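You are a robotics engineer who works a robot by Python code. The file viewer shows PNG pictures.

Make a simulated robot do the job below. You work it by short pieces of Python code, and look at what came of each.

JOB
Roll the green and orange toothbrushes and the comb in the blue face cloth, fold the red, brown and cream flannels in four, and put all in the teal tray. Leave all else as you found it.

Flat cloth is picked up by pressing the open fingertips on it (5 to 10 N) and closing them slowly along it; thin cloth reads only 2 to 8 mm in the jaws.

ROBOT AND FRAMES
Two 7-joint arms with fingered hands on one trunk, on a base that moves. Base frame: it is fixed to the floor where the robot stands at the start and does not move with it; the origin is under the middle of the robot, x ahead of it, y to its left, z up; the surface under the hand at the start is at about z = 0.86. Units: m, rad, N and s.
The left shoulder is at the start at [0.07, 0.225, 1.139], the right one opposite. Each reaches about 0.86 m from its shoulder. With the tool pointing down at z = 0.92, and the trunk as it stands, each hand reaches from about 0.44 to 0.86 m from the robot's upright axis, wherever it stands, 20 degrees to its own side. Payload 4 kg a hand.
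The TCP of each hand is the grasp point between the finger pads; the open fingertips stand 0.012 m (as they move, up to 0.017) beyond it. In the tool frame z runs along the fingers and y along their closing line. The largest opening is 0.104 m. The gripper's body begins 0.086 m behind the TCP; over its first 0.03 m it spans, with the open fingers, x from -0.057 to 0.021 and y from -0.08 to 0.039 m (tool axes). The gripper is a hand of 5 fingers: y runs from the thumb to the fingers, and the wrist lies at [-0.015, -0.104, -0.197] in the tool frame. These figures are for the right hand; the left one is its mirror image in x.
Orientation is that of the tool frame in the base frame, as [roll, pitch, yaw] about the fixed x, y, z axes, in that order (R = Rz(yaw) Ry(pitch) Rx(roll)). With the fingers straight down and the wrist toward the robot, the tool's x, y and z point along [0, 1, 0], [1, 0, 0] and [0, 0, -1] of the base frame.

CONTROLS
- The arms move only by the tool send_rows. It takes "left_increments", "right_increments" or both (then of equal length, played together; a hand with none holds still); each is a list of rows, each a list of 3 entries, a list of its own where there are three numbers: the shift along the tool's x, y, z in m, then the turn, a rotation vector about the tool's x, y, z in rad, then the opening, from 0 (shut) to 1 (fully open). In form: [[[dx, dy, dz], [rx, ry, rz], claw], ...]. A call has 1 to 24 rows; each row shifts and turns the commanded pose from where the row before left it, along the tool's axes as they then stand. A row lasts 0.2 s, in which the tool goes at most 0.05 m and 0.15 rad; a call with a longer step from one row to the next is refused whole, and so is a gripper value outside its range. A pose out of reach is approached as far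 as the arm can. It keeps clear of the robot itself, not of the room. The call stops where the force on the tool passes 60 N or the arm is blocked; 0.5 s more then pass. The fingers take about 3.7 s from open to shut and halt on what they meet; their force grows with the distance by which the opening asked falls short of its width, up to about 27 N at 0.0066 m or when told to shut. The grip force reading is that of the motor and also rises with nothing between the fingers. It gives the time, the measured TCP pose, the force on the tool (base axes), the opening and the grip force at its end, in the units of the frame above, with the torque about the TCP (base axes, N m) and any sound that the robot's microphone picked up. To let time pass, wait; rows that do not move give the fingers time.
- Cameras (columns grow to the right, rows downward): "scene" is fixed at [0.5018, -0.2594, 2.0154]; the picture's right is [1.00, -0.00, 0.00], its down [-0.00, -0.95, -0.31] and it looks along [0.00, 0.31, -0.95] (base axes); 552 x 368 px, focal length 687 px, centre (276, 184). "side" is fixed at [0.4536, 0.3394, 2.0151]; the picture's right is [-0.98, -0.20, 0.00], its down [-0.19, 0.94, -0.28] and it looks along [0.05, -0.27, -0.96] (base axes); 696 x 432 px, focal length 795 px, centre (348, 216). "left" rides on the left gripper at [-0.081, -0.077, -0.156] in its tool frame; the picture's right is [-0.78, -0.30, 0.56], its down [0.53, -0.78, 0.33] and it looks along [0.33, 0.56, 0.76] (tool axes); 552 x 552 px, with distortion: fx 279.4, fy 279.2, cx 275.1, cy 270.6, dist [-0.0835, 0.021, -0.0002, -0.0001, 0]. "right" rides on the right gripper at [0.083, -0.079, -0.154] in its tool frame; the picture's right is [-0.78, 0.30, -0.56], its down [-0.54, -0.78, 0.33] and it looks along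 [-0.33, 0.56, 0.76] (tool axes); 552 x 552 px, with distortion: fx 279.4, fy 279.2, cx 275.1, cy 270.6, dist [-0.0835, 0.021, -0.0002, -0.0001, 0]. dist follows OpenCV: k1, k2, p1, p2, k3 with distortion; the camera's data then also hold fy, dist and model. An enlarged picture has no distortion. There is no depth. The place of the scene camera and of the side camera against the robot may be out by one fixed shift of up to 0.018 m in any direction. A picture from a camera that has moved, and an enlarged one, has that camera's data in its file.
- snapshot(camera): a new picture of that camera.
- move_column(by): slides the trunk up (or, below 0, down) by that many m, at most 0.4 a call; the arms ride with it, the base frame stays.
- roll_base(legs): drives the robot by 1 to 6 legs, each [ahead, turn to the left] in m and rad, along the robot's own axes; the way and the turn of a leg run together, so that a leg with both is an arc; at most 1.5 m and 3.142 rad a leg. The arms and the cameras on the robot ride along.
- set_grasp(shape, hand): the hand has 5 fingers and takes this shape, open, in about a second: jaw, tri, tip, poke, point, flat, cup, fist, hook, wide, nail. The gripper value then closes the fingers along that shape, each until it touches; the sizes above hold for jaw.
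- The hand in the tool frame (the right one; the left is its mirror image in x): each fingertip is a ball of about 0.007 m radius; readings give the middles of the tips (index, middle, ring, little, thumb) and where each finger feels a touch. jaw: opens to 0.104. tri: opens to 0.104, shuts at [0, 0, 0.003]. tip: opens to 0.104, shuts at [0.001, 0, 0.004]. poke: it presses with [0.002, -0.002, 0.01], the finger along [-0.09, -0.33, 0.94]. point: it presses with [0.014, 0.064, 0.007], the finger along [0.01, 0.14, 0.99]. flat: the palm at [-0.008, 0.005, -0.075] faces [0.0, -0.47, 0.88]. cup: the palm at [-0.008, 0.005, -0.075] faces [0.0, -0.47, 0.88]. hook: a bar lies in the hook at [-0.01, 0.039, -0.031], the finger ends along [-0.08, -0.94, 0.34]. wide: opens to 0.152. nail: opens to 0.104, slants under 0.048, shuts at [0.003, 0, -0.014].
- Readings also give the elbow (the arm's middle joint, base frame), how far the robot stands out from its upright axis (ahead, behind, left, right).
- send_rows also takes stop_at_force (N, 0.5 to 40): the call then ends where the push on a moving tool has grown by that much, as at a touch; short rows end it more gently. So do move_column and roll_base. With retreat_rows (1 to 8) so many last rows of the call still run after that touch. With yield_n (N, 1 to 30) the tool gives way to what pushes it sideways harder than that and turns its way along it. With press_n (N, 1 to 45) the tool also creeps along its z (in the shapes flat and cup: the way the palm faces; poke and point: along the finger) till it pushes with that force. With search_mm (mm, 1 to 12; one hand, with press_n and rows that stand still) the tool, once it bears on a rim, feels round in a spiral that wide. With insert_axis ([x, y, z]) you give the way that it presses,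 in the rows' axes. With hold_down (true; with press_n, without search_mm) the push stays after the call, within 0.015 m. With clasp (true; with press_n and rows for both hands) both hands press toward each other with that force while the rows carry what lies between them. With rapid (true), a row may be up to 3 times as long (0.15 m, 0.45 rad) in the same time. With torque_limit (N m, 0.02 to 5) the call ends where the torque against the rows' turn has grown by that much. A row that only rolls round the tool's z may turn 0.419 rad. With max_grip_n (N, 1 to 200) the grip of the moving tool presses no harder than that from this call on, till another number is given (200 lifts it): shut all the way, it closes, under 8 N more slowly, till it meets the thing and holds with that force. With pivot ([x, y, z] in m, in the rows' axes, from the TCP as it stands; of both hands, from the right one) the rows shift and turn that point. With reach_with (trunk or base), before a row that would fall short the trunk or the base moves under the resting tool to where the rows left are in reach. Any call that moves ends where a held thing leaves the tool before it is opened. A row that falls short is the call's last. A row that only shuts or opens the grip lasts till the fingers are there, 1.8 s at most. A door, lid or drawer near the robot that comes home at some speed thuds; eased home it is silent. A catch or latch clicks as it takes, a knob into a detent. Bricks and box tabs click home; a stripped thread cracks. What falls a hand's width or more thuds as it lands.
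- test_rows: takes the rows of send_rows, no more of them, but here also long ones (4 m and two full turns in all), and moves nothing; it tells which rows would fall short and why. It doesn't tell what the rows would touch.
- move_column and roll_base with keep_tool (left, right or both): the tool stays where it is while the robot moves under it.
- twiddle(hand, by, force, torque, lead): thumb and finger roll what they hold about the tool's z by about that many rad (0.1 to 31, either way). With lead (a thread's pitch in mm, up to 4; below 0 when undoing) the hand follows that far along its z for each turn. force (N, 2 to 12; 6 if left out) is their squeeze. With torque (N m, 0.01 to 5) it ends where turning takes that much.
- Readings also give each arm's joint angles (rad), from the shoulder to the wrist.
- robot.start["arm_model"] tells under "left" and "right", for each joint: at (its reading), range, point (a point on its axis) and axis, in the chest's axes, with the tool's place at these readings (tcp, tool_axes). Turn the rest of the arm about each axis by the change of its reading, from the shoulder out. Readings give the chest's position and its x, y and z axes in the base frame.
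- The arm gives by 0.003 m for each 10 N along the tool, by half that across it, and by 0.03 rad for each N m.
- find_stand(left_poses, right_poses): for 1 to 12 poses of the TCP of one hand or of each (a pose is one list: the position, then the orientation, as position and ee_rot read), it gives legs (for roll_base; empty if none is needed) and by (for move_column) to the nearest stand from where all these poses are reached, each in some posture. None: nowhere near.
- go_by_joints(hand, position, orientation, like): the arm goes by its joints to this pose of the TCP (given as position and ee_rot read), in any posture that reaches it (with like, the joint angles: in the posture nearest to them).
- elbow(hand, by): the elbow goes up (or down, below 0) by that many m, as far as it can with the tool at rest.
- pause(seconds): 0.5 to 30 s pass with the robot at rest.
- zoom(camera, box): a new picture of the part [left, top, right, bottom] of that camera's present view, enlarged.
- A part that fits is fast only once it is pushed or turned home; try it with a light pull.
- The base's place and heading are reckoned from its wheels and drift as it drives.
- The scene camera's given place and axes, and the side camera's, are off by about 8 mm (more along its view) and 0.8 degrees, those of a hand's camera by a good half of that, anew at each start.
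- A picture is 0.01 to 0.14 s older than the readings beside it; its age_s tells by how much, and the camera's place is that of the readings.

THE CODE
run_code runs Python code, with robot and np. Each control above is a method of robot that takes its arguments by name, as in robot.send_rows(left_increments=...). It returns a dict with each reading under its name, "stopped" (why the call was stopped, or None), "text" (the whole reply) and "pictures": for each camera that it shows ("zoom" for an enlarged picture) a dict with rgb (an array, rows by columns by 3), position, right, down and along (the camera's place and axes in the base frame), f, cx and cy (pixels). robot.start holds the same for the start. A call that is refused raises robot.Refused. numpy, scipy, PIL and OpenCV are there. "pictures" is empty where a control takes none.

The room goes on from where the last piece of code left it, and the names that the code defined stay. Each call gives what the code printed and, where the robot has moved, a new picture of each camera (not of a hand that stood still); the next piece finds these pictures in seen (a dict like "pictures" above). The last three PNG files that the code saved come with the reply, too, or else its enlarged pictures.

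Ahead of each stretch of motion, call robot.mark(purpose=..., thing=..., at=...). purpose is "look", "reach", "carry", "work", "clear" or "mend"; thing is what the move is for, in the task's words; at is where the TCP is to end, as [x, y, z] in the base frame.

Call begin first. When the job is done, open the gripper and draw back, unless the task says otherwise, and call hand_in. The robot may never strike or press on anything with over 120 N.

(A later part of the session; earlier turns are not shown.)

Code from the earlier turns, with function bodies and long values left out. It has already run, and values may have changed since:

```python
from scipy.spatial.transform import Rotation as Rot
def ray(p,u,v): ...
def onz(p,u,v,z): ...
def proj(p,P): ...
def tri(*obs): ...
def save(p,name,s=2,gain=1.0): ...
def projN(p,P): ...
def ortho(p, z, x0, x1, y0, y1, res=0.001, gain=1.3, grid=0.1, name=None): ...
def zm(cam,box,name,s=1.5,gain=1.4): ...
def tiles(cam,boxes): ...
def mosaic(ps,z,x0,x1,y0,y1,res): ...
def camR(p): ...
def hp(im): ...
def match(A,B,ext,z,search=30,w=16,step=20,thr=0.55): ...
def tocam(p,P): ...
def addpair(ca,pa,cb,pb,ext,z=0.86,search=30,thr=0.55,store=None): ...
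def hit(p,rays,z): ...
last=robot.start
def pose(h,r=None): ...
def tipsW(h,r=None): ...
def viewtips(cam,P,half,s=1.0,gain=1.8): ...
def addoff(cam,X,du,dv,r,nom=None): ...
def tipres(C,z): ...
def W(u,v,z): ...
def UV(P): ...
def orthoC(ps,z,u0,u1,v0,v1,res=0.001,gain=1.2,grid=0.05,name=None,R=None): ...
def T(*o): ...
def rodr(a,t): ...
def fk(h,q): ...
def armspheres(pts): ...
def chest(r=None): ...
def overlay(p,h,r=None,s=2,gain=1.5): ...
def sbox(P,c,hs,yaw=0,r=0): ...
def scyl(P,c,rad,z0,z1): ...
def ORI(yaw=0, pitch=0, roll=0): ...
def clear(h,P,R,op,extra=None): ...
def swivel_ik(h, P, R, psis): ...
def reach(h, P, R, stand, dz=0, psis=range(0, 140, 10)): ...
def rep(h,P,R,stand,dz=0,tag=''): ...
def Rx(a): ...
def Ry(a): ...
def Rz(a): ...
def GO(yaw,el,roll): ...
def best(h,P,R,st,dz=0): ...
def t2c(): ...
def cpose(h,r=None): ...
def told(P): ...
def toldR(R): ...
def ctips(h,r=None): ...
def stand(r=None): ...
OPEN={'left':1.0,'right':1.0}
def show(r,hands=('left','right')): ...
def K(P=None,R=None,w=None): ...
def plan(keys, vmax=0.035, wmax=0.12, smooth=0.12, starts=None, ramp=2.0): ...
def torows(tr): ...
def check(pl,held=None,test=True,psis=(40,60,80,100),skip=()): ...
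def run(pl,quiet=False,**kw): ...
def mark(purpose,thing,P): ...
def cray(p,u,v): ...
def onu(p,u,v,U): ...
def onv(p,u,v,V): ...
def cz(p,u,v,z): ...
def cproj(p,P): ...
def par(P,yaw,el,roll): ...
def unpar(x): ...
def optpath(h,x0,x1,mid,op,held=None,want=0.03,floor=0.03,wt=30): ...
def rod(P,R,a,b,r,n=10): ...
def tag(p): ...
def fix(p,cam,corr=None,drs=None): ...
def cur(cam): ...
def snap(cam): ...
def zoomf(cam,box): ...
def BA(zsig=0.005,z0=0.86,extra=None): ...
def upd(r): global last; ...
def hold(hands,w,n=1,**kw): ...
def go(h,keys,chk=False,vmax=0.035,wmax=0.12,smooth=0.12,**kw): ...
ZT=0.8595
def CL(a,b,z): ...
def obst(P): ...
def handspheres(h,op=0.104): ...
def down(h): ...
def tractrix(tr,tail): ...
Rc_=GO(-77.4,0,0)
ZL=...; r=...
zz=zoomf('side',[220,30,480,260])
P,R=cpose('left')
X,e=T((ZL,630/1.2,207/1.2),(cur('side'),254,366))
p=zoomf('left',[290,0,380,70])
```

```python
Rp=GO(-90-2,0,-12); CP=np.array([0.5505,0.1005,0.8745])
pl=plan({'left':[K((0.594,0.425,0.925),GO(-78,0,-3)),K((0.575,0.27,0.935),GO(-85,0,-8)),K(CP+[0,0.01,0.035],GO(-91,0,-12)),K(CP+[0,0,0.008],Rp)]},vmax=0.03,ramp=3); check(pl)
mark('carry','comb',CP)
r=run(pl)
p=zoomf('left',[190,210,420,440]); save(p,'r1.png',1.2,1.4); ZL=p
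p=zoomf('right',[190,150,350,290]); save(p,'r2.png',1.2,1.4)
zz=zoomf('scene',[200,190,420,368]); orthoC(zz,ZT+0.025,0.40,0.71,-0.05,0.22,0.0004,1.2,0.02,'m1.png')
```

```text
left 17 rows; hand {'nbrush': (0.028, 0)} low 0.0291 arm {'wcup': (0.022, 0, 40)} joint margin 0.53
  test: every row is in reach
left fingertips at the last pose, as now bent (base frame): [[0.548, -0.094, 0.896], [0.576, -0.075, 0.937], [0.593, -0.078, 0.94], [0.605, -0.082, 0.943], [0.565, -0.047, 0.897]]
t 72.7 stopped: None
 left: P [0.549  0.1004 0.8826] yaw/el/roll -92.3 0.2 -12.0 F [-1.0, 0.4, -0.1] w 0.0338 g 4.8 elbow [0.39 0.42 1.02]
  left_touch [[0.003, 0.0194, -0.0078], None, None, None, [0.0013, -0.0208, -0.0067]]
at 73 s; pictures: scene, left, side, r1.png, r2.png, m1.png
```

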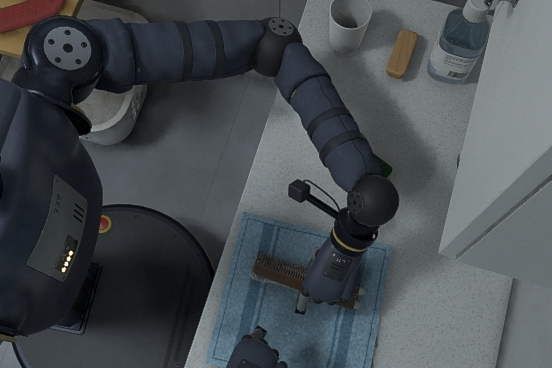

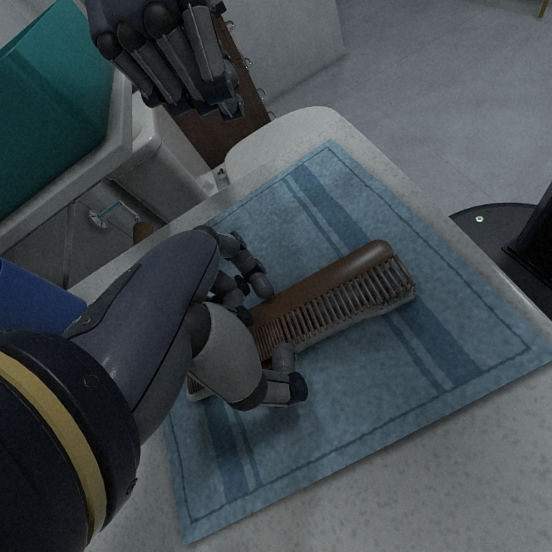

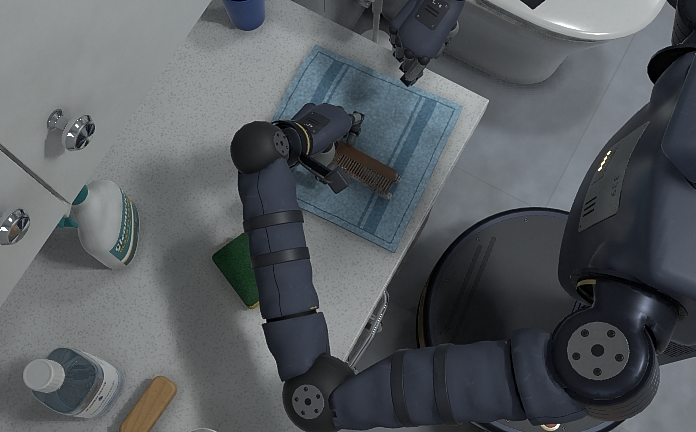

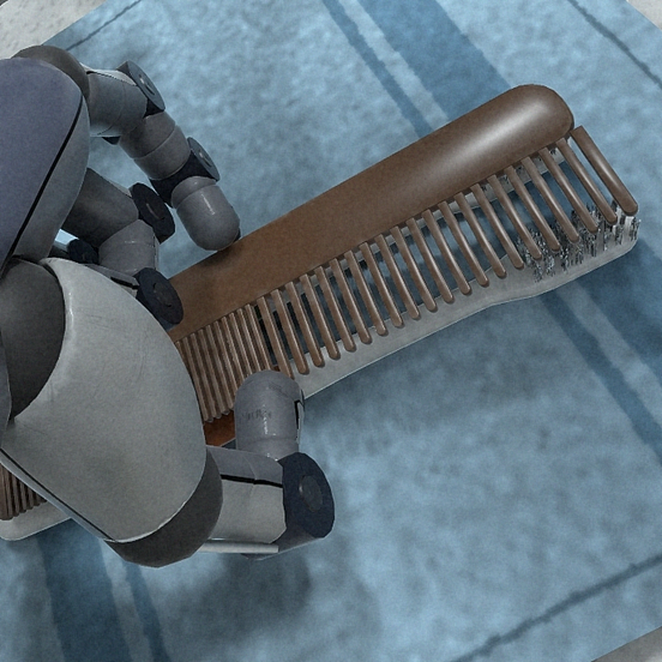

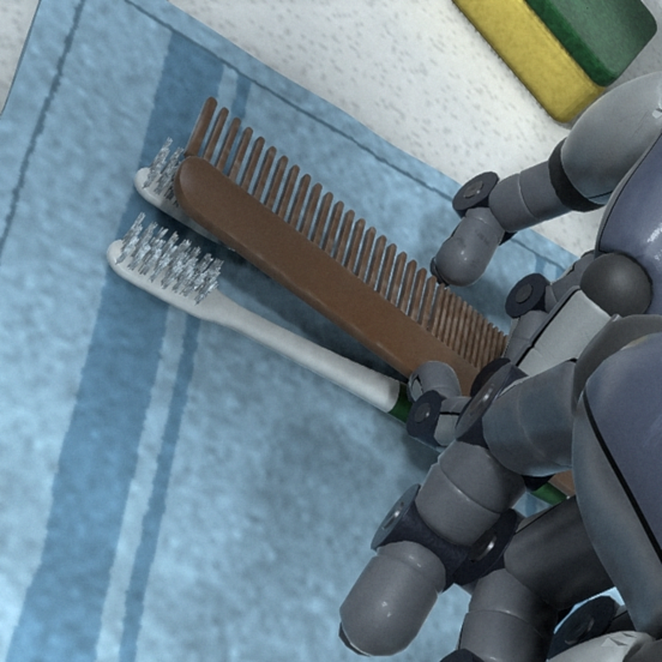

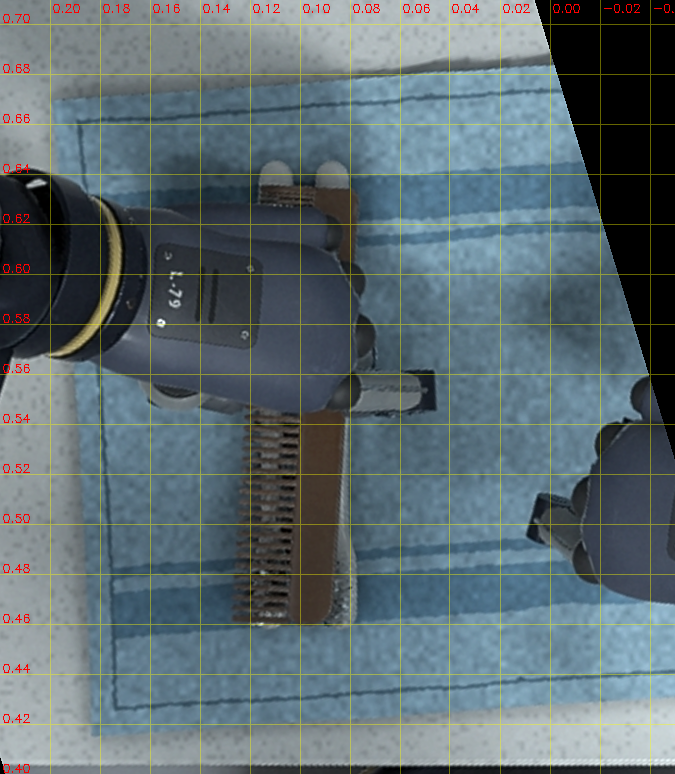

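```python
Rp=GO(-88.7,0,-12); CP=np.array([0.5505,0.0995,0.873])
r=go('left',[K(CP,Rp)],vmax=0.004,wmax=0.03)
mark('clear','comb',CP+[0,0,0.04])
r=hold('left',0.053,1)
p=zoomf('right',[190,150,350,290]); save(p,'r2.png',1.2,1.4)
zz=zoomf('scene',[200,190,420,368]); orthoC(zz,ZT+0.02,0.40,0.71,-0.05,0.22,0.0004,1.2,0.02,'m1.png')
```

```text
t 74.0 stopped: None
 left: P [0.5512 0.1    0.8734] yaw/el/roll -88.6 0.1 -11.7 F [-0.8, 0.3, 3.0] w 0.0338 g 5.6 elbow [0.39 0.43 1.02]
  left_touch [[0.0019, 0.0203, -0.0068], None, None, None, [0.0016, -0.0201, -0.0069]]
t 75.5 stopped: None
 left: P [0.5511 0.1    0.873 ] yaw/el/roll -88.6 0.0 -11.8 F [-0.6, 0.3, 2.0] w 0.0532 g 0.0 elbow [0.39 0.43 1.02]
at 76 s; pictures: scene, left, side, r2.png, m1.png
```

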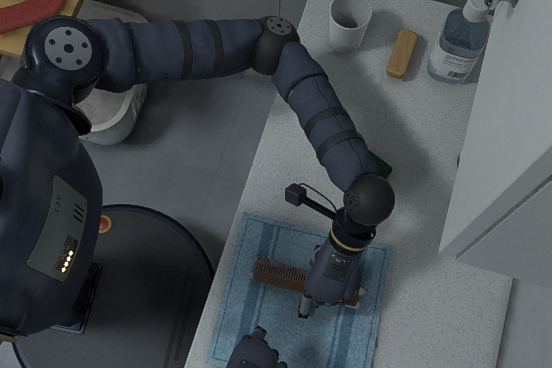

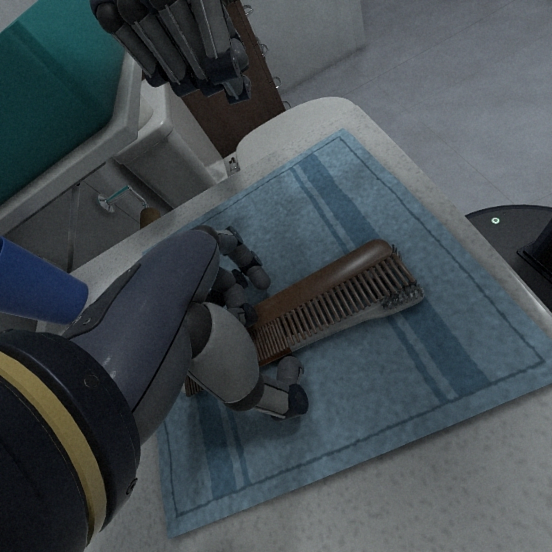

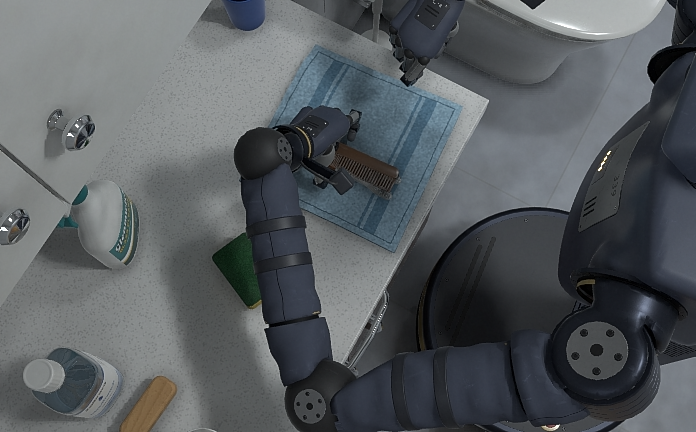

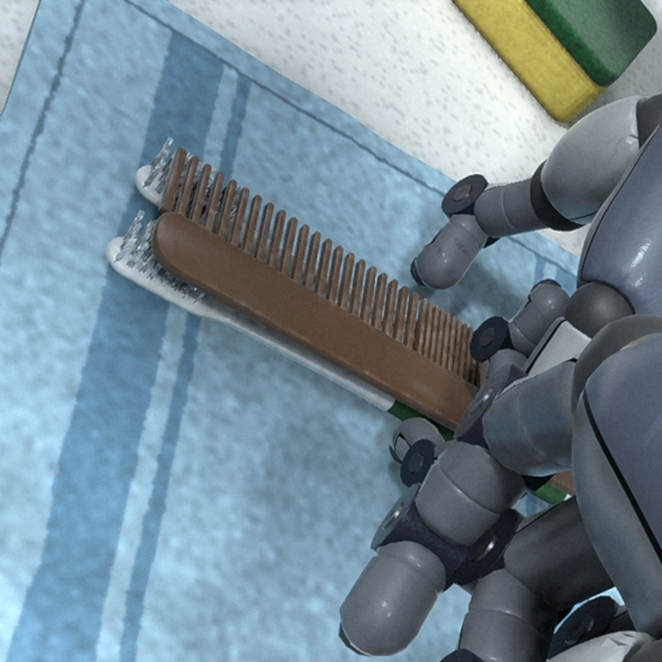

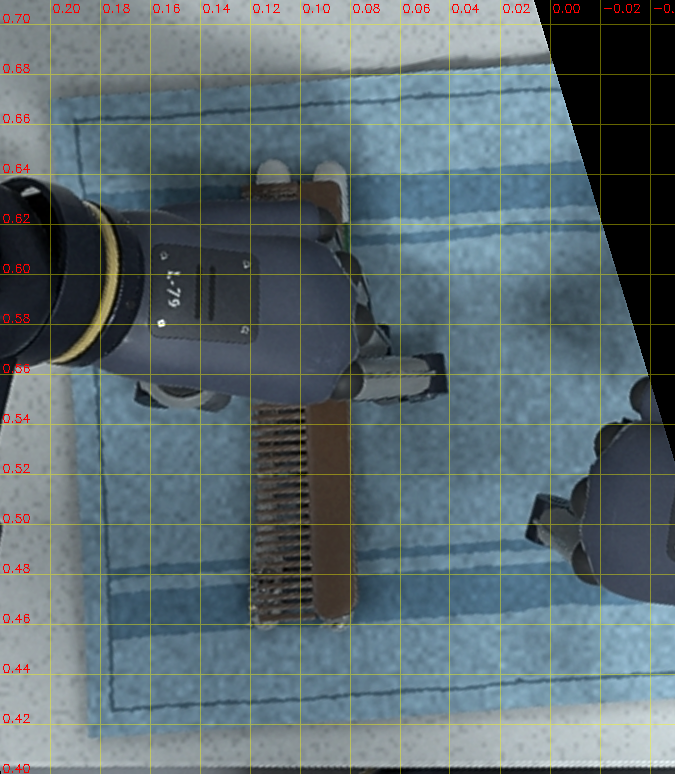

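```python
def pairgap(pl,extra=None):
    # least gap between the two hands (and forearms' ends) along a plan
    out=[]
    n=len(next(iter(pl.values())))
    for i in range(n):
        Cs=[]
        for h in('left','right'):
            P,R,w=pl[h][i] if h in pl else (*cpose(h),OPEN[h])
            hs=handspheres(h,w*0.104); Cs.append((hs[:,:3]@R.T+P,hs[:,3]))
        D=np.linalg.norm(Cs[0][0][:,None]-Cs[1][0][None],axis=2)-Cs[0][1][:,None]-Cs[1][1][None]; out.append(D.min())
    print('hand gap %.3f at row %d'%(min(out),int(np.argmin(out))))
zz=zoomf('side',[220,30,480,260])
e_far=cz(cur('side'),239.5,180,ZT+0.004); e_near=cz(cur('side'),394.5,251,ZT+0.004); print(e_far,e_near)
def edgev(u): return np.interp(u,[0.414,0.672],[0.1885,0.2035])
NT=np.array([0,0,-0.006])
RL=GO(-86.7,9,0); RR=GO(93.3,-9,0)
PL=np.array([0.630,edgev(0.630)-0.006,ZT+0.002])-RL@NT; PR=np.array([0.458,edgev(0.458)-0.006,ZT+0.002])-RR@NT
print(PL,PR)
P,R=cpose('left')
pl=plan({'left':[K(P+[0.003,0.002,0.035],None,0.053),K((0.62,0.19,0.915),RL,0.026),K(PL+[0,0,0.018]),K(PL+[0,0,0.014])],
         'right':[K((0.49,-0.04,0.95),GO(83,0,0),0.026),K((0.462,0.11,0.935),GO(90,-6,0)),K(PR+[0,0,0.035],RR),K(PR+[0,0,0.014])]},vmax=0.028)
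check(pl); pairgap(pl)
```

```text
[0.6714 0.2026 0.8635] [0.4139 0.1845 0.8635]
[0.6301 0.1941 0.8556] [0.4581 0.1841 0.8556]
left 13 rows; hand {'sponge': (0.017, 12)} low 0.0132 arm {} joint margin 0.79
right 13 rows; hand {} low 0.0127 arm {} joint margin 0.27
  test: every row is in reach
left fingertips at the last pose, as now bent (base frame): [[0.651, -0.037, 0.885], [0.672, 0.002, 0.916], [0.688, 0.002, 0.925], [0.701, 0.001, 0.93], [0.668, 0.029, 0.875]]
right fingertips at the last pose, as now bent (base frame): [[0.499, 0.058, 0.881], [0.505, 0.037, 0.917], [0.52, 0.032, 0.926], [0.53, 0.029, 0.932], [0.488, 0.019, 0.888]]
hand gap 0.061 at row 4
at 76 s; pictures: scene, side, 139_zoom.png
```

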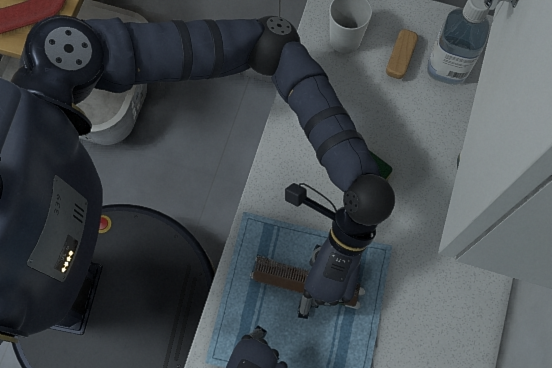

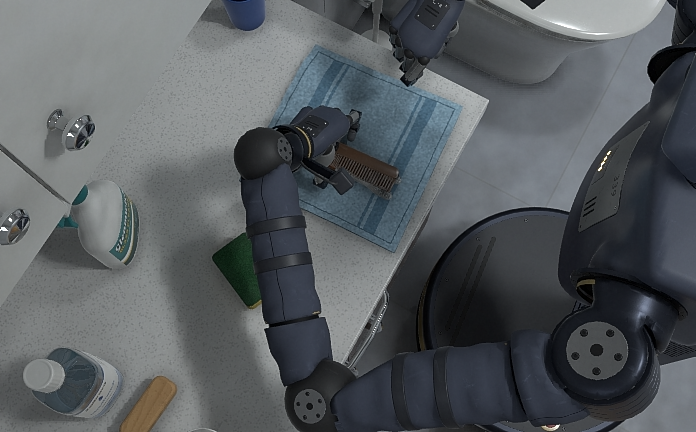

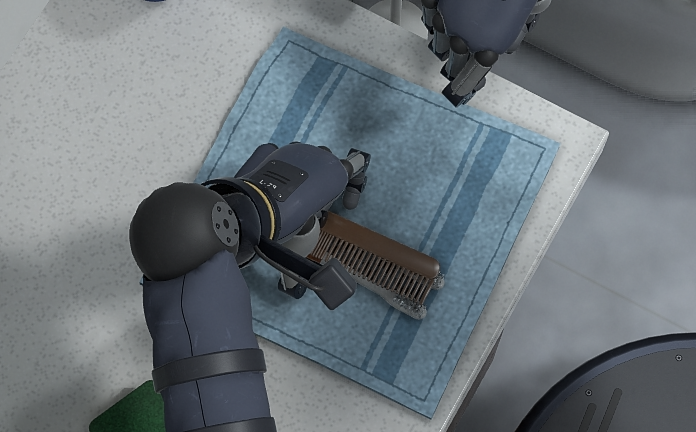

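```python
mark('reach','blue face cloth',PL)
r=run(pl); print(ctips('left')[[0,4]],ctips('right')[[0,4]])
ZL=zoomf('left',[190,230,400,440]); save(ZL,'r1.png',1.3,1.5)
ZR=zoomf('right',[150,230,360,440]); save(ZR,'r2.png',1.3,1.5)
```

```text
t 78.6 stopped: None
 left: P [0.6296 0.194  0.869 ] yaw/el/roll -86.5 8.7 -0.2 F [-2.6, -0.6, 0.8] w 0.0262 g 0.0 elbow [0.36 0.46 1.01]
 right: P [0.4596 0.1847 0.8698] yaw/el/roll 92.8 -8.9 0.1 F [0.4, -1.2, 0.9] w 0.0258 g 0.0 elbow [ 0.5  -0.2   1.05]
[[0.6288 0.1751 0.886 ]
 [0.6268 0.2168 0.8804]] [[0.4565 0.2069 0.88  ]
 [0.4586 0.1665 0.8883]]
at 79 s; pictures: scene, right, left, side, r1.png, r2.png
```

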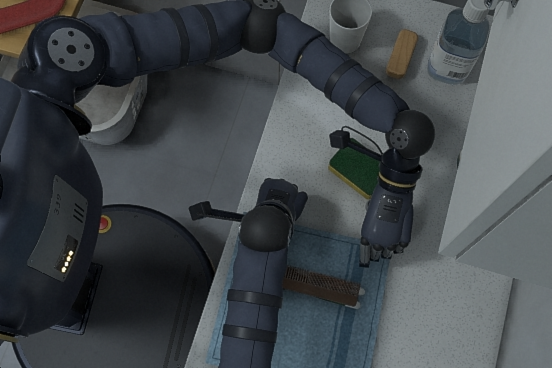

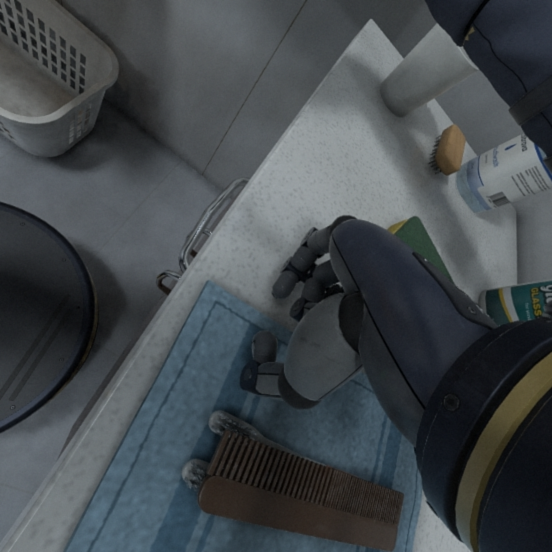

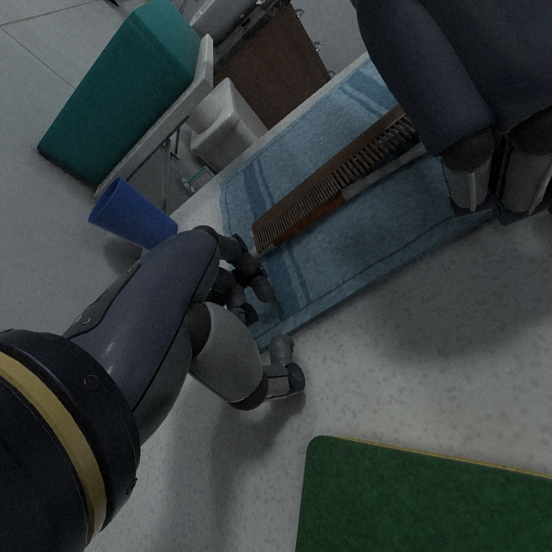

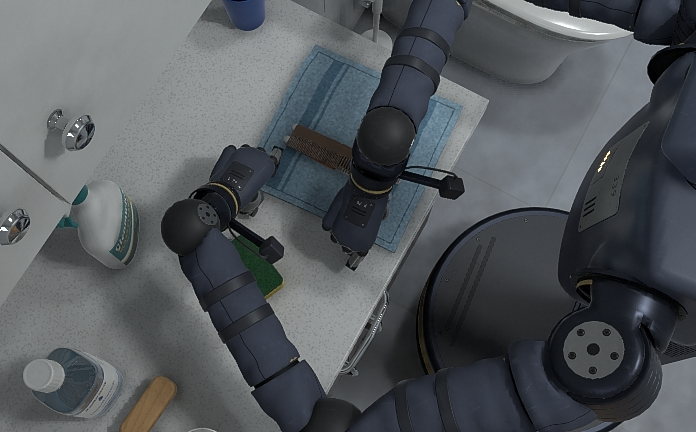

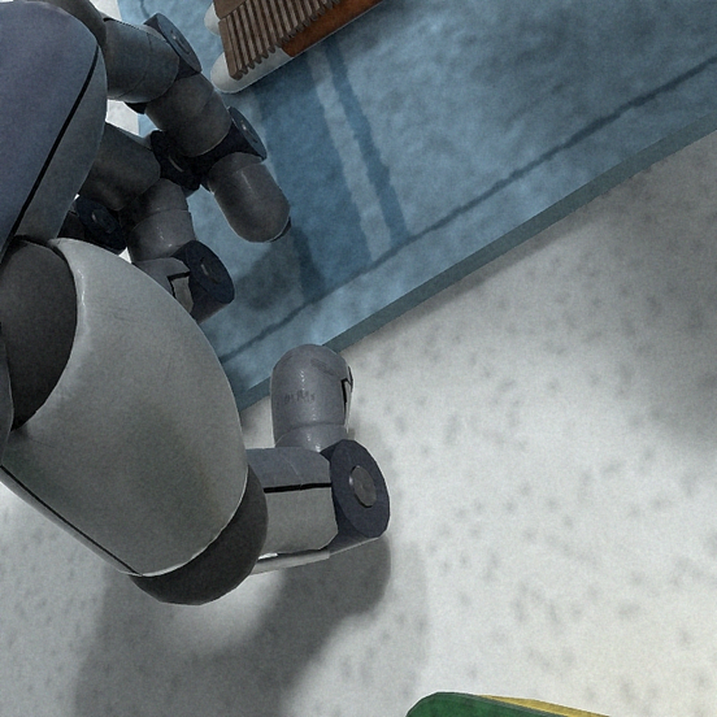

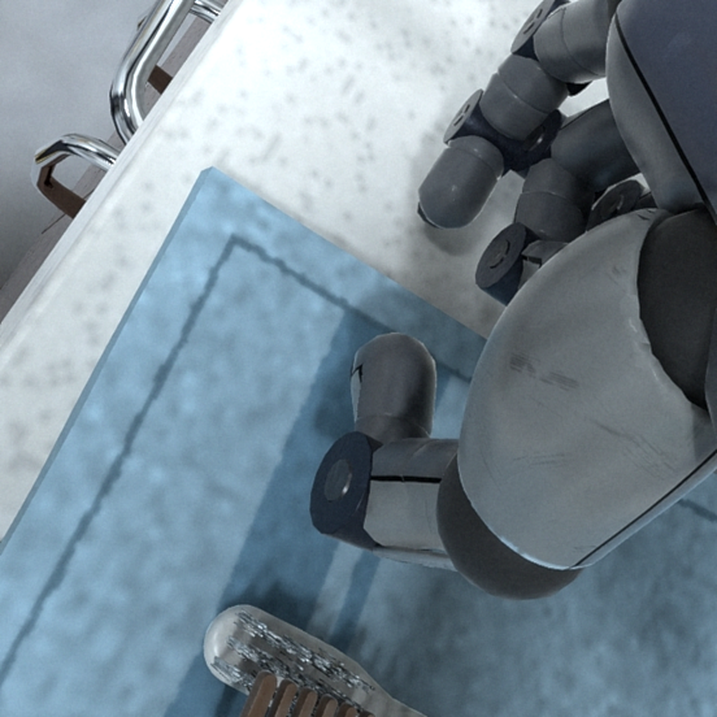

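```python
print(cz(ZL,330/1.3,340/1.3,ZT+0.005),cz(ZL,338/1.3,351/1.3,ZT+0.0005),cz(ZR,400/1.3,283/1.3,ZT+0.005),cz(ZR,212/1.3,166/1.3,ZT+0.005))
PL2=np.array([0.630,0.1935,0.8575]); PR2=np.array([0.459,0.1815,0.8575])
pl=plan({'left':[K(PL2,RL)],'right':[K(PR2,RR)]},vmax=0.005); r=run(pl,stop_at_force=6)
r=hold(['left','right'],0.026,4,press_n=3)
def touches(h,r=None):
    r=r or last; P,R=cpose(h,r)
    for i,t in enumerate(r.get(h+'_touch',[]) or []):
        if t: print('   ',h,'IMRLT'[i],P+R@np.array(t))
touches('left');touches('right')
ZL=zoomf('left',[220,250,360,410]); save(ZL,'r1.png',1.2,1.5)
ZR=zoomf('right',[190,250,330,410]); save(ZR,'r2.png',1.2,1.5)
```

```text
[0.6297 0.2    0.8645] [0.6308 0.2007 0.86  ] [0.4618 0.1907 0.8645] [0.4134 0.1887 0.8645]
t 80.1 stopped: None
 left: P [0.6297 0.1935 0.8577] yaw/el/roll -86.5 9.2 0.0 F [-0.2, 0.2, 2.7] w 0.0262 g 0.1 elbow [0.36 0.46 1.01]
 right: P [0.4584 0.1814 0.8568] yaw/el/roll 93.3 -8.9 0.1 F [1.3, 0.4, 1.4] w 0.0258 g 0.0 elbow [ 0.5  -0.2   1.05]
t 81.1 stopped: None
 left: P [0.6304 0.1933 0.8567] yaw/el/roll -86.5 9.2 0.0 F [0.5, 0.2, 3.0] w 0.0262 g 0.0 elbow [0.36 0.46 1.01]
 right: P [0.4588 0.1817 0.8562] yaw/el/roll 93.3 -8.8 0.0 F [1.5, -0.2, 2.9] w 0.0262 g 0.1 elbow [ 0.5  -0.2   1.05]
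  left_touch [None, None, None, None, [0.003, -0.0226, -0.0072]]
  right_touch [[0.0058, 0.0245, -0.0068], None, None, None, None]
    left T [0.6319 0.2169 0.8602]
    right I [0.4515 0.2066 0.8592]
at 81 s; pictures: scene, right, left, side, r1.png, r2.png
```

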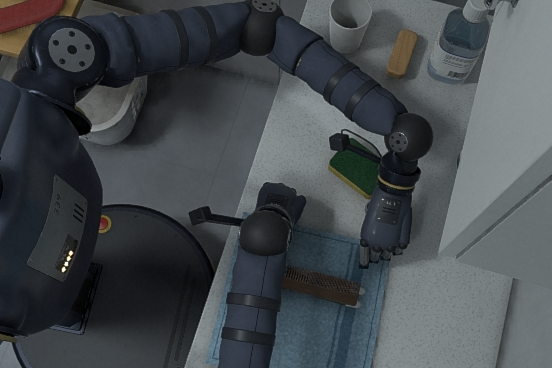

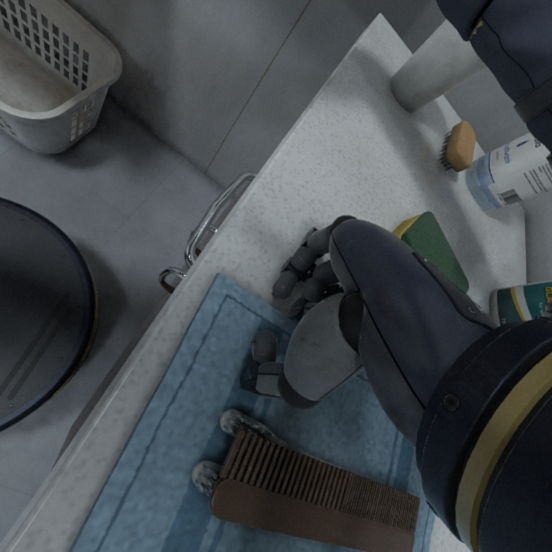

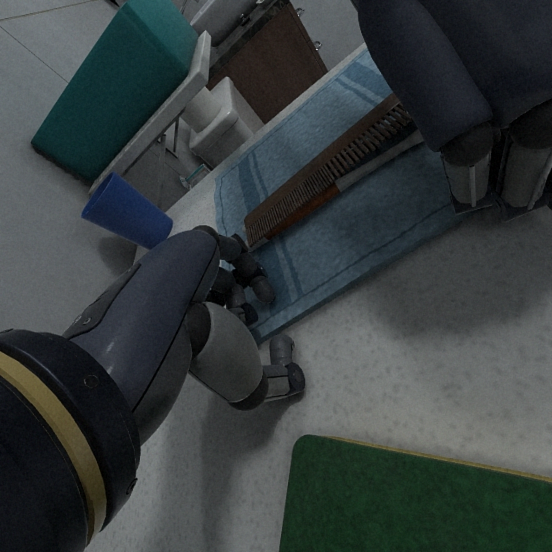

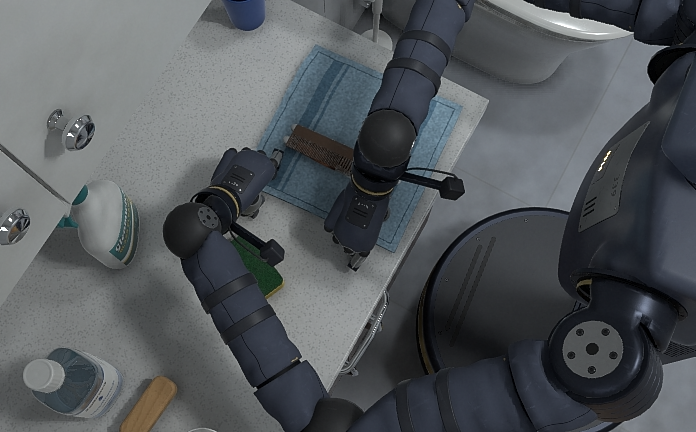

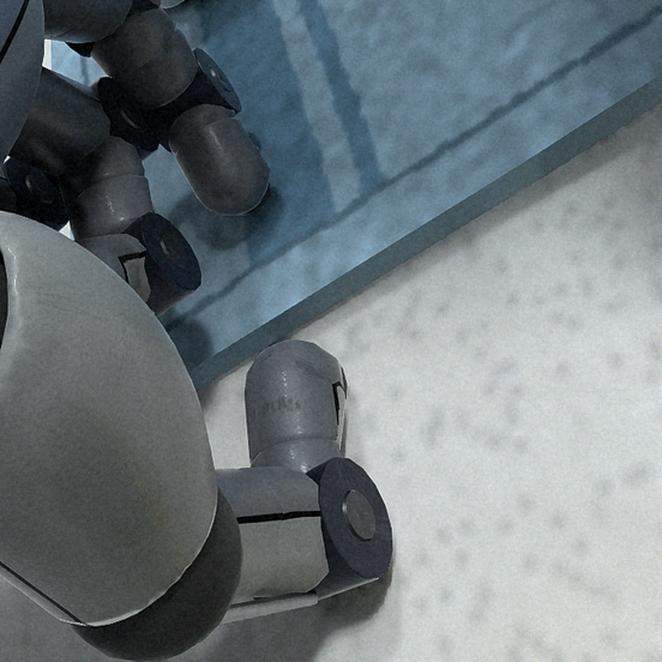

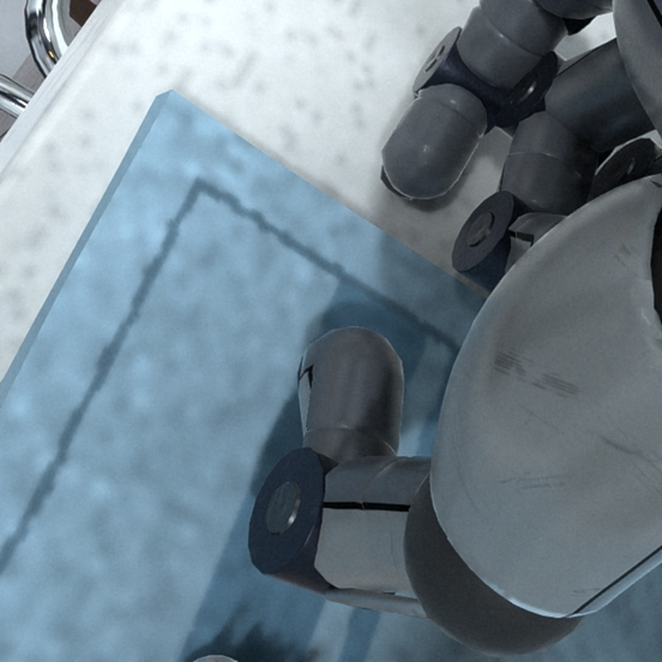

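```python
RL2=GO(-86.7,6,0); RR2=GO(93.3,-6,0)
tr={}
for h,R2 in(('left',RL2),('right',RR2)):
    P,R=cpose(h); o=P+R@np.array([0,-0.023 if h=='left' else 0.024,-0.007]); P2=o-R2@R.T@(o-P)
    Rm=R@Rot.from_rotvec(Rot.from_matrix(R.T@R2).as_rotvec()/2).as_matrix()
    tr[h]=[(P,R,0.25),((P+P2)/2,Rm,0.25),(P2,R2,0.25),(P2,R2,0.25),(P2,R2,0.25)]
    inw=Rz(3.3)@np.array([0,-1.,0])
    for k,w in enumerate([0.022,0.018,0.014,0.010,0.005,0,0,0]):
        tr[h].append((P2+inw*min(0.011,(0.026-w)/2),R2,w/0.104))
mark('work','blue face cloth',(0.63,0.075,0.89))
r=run(tr,press_n=5,max_grip_n=10); touches('left');touches('right'); print(r['left_fingertips'],r['right_fingertips'])
ZL=zoomf('left',[200,230,380,410]); save(ZL,'r1.png',1.3,1.5)
ZR=zoomf('right',[170,230,350,410]); save(ZR,'r2.png',1.3,1.5)
```

```text
t 84.4 stopped: None
 left: P [0.6301 0.1811 0.8548] yaw/el/roll -87.0 6.0 0.2 F [-0.2, 0.8, 6.9] w 0.0065 g 10.3 elbow [0.37 0.45 1.01]
 right: P [0.4587 0.1702 0.8528] yaw/el/roll 93.3 -6.2 -0.1 F [2.8, -0.4, 3.9] w 0.0046 g 10.0 elbow [ 0.5  -0.22  1.04]
  right_touch [[0.0076, 0.0115, -0.0078], None, None, None, None]
    right I [0.4504 0.182  0.8593]
[[-0.0043, 0.0079, -0.0156], [0.0079, -0.0014, -0.0587], [0.0255, -0.0039, -0.0658], [0.0369, -0.0046, -0.0697], [-0.0028, -0.0096, -0.0163]] [[0.0043, 0.0085, -0.0147], [-0.0088, -0.0023, -0.0593], [-0.0253, -0.0036, -0.0661], [-0.0367, -0.005, -0.07], [0.0034, -0.0071, -0.0169]]
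at 84 s; pictures: scene, right, left, side, r1.png, r2.png
```

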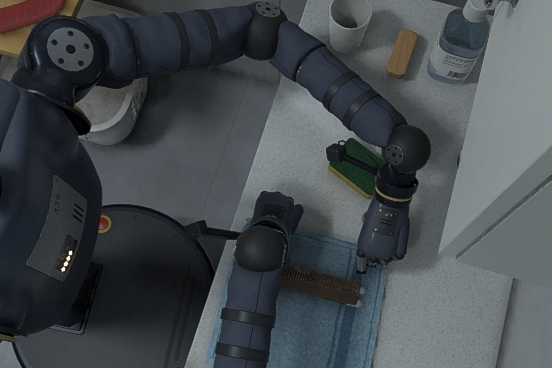

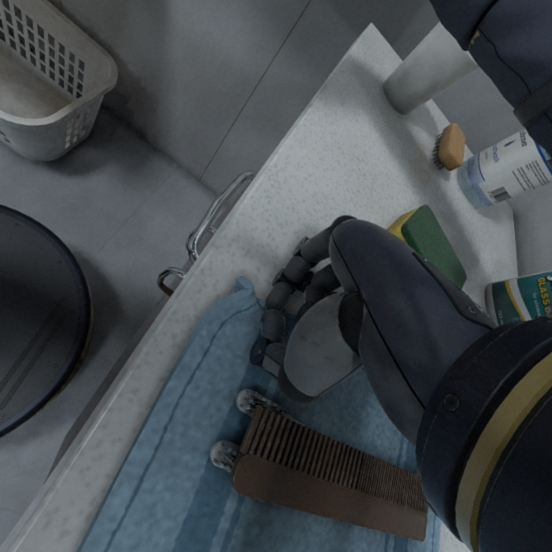

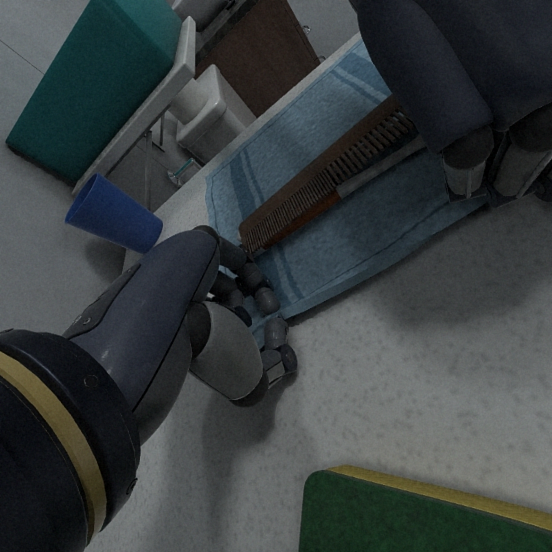

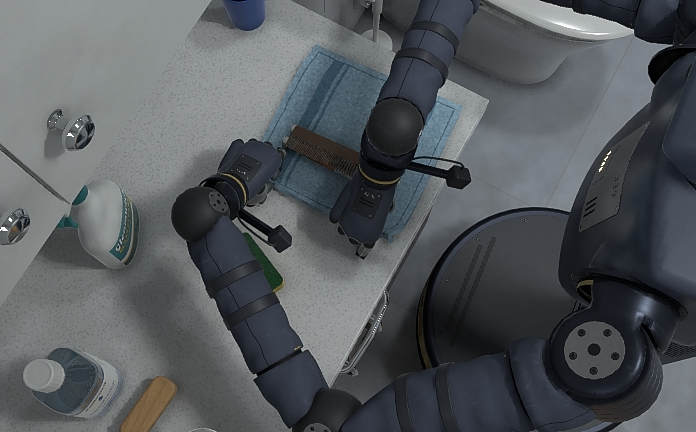

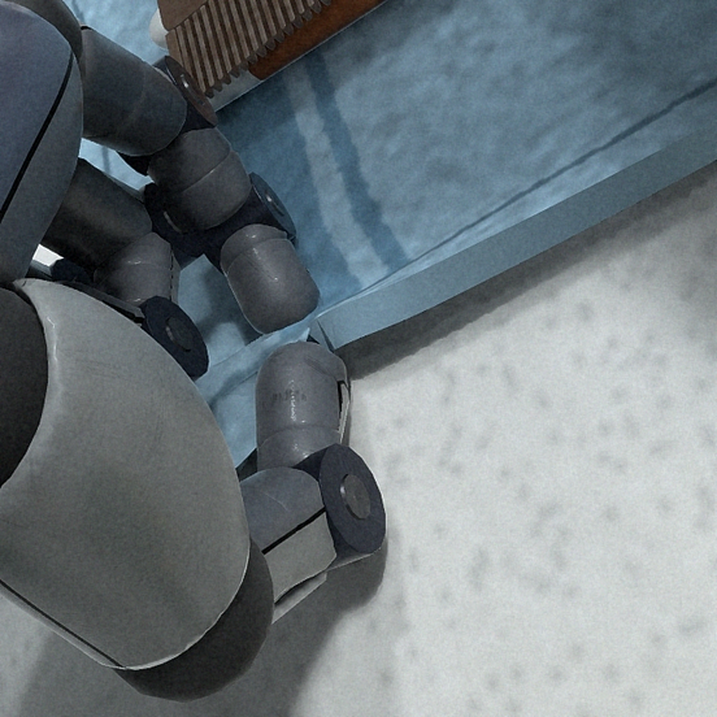

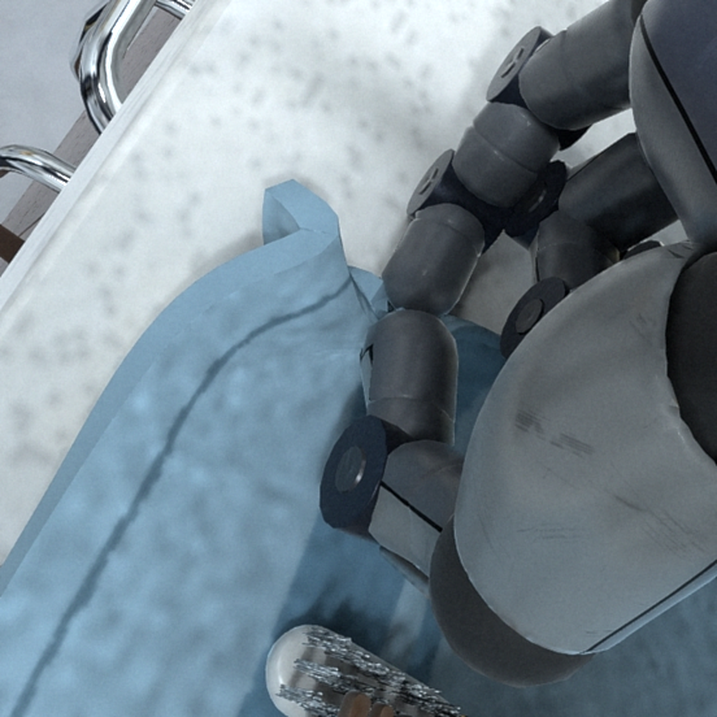

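```python
NP=np.array([0,0,-0.011])
def pk(h,u,v,z,el):
    R=GO(-87,el,0) if h=='left' else GO(93,el,0); return K(np.array([u,v,z])-R@NP,R)
for h in('left','right'): P,R=cpose(h); print(P+R@NP)
pl=plan({'left':[pk('left',0.630,0.179,0.880,4),pk('left',0.629,0.160,0.902,-6)],'right':[pk('right',0.459,0.168,0.877,-3),pk('right',0.459,0.152,0.897,6)]},vmax=0.01,wmax=0.06); check(pl,test=False); pairgap(pl)
r=run(pl)
ZL=zoomf('left',[200,180,480,460]); save(ZL,'r1.png',1.3,1.5)
ZR=zoomf('right',[130,230,400,500]); save(ZR,'r2.png',1.3,1.5)
```

```text
[0.63   0.1823 0.8657]
[0.4586 0.1714 0.8637]
left 7 rows; hand {} low 0.0009 arm {} joint margin 0.77
right 7 rows; hand {} low -0.0016 arm {} joint margin 0.51
hand gap 0.074 at row 0
t 86.3 stopped: None
 left: P [0.6293 0.162  0.8884] yaw/el/roll -86.9 -6.0 0.1 F [-2.5, -0.4, -0.2] w 0.0034 g 10.1 elbow [0.4  0.43 1.04]
 right: P [0.4596 0.1523 0.8843] yaw/el/roll 93.2 5.9 -0.0 F [0.7, -0.4, 0.1] w 0.0034 g 9.8 elbow [ 0.48 -0.28  1.03]
at 86 s; pictures: scene, right, left, side, r1.png, r2.png
```

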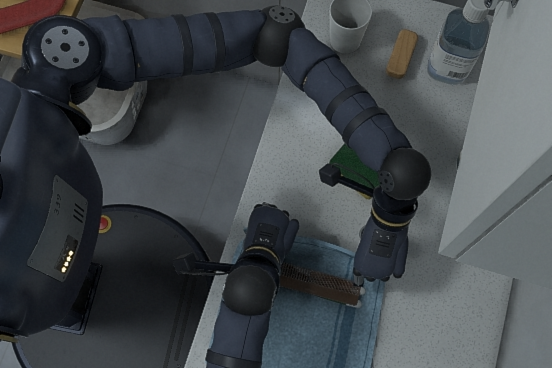

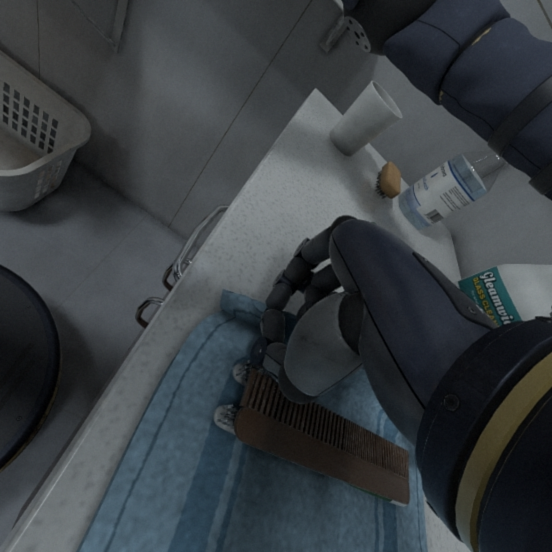

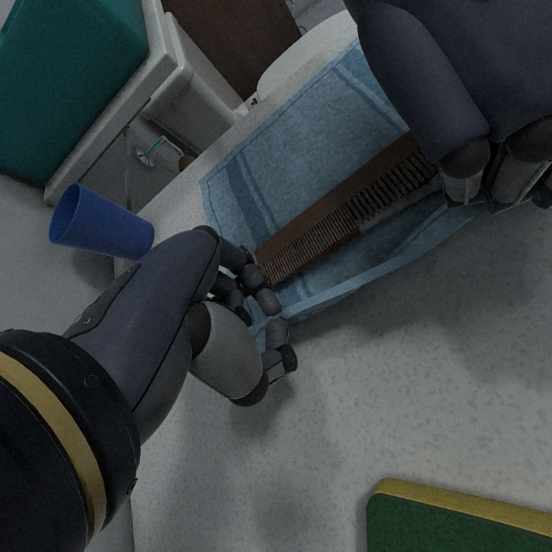

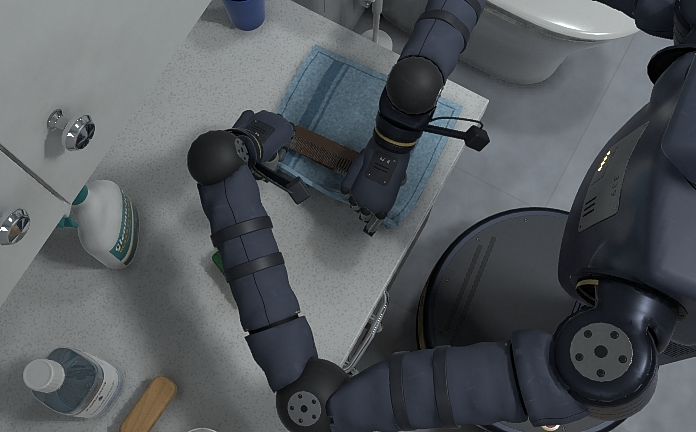

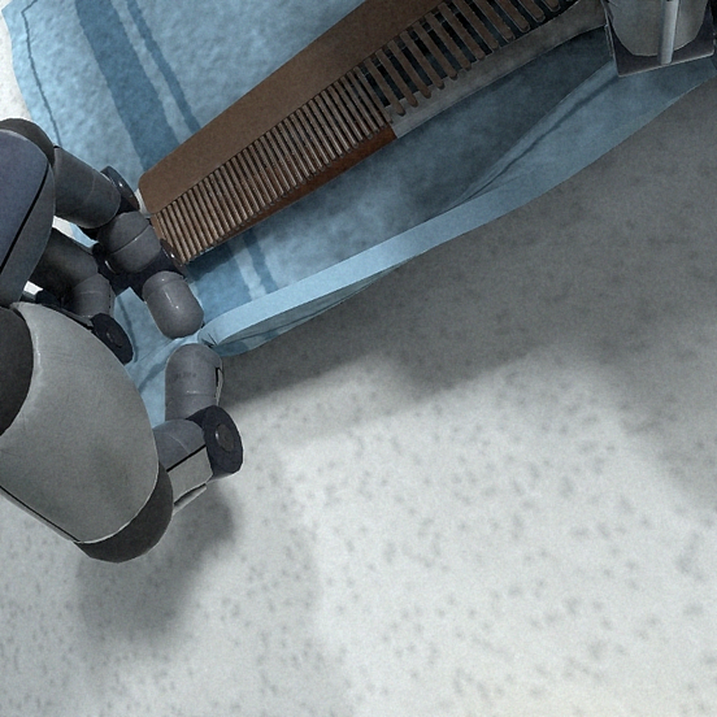

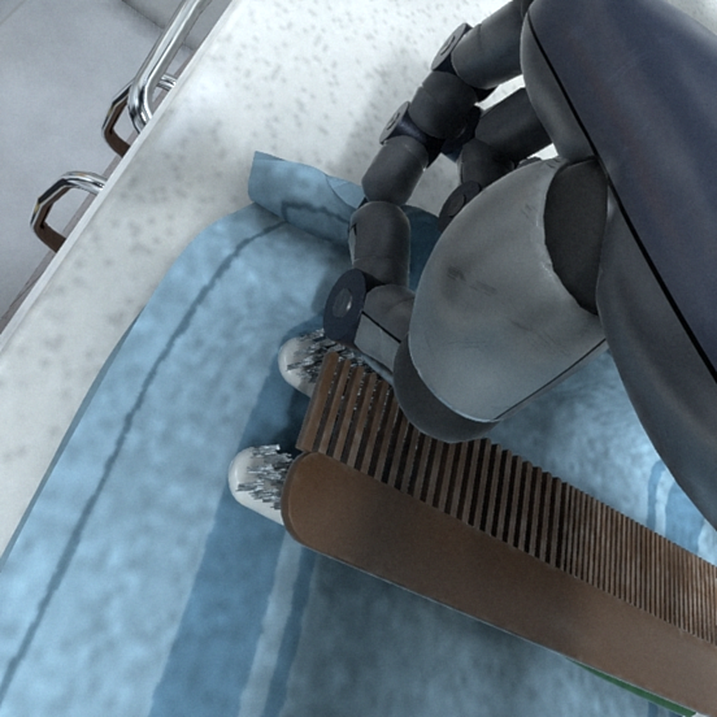

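```python
pl=plan({'left':[pk('left',0.627,0.127,0.922,-18),pk('left',0.626,0.098,0.916,-28),pk('left',0.626,0.082,0.902,-33)],
         'right':[pk('right',0.460,0.127,0.913,16),pk('right',0.461,0.105,0.912,26),pk('right',0.461,0.092,0.904,31)]},vmax=0.012,wmax=0.07); check(pl); pairgap(pl)
r=run(pl)
ZL=zoomf('left',[200,180,480,460]); save(ZL,'r1.png',1.3,1.5)
ZR=zoomf('right',[130,230,400,500]); save(ZR,'r2.png',1.3,1.5)
p=zoomf('side',[250,100,430,240]); save(p,'r3.png',1.3,1.4)
```

```text
left 10 rows; hand {} low 0.0285 arm {} joint margin 0.57
right 10 rows; hand {} low 0.0259 arm {} joint margin 0.38
  test: every row is in reach
left fingertips at the last pose, as now bent (base frame): [[0.616, -0.12, 0.901], [0.624, -0.138, 0.943], [0.64, -0.144, 0.95], [0.651, -0.149, 0.955], [0.621, -0.106, 0.91]]
right fingertips at the last pose, as now bent (base frame): [[0.466, -0.046, 0.912], [0.47, -0.08, 0.944], [0.485, -0.089, 0.949], [0.496, -0.094, 0.952], [0.463, -0.06, 0.906]]
hand gap 0.065 at row 10
t 88.8 stopped: None
 left: P [0.6258 0.0884 0.893 ] yaw/el/roll -87.4 -33.2 -0.3 F [-1.4, -0.5, 1.6] w 0.003 g 10.0 elbow [0.46 0.32 1.08]
 right: P [0.4608 0.0986 0.8941] yaw/el/roll 93.0 31.2 0.2 F [0.1, -0.6, 0.2] w 0.0015 g 10.2 elbow [ 0.41 -0.39  0.99]
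at 89 s; pictures: scene, right, left, side, r1.png, r2.png, r3.png
```

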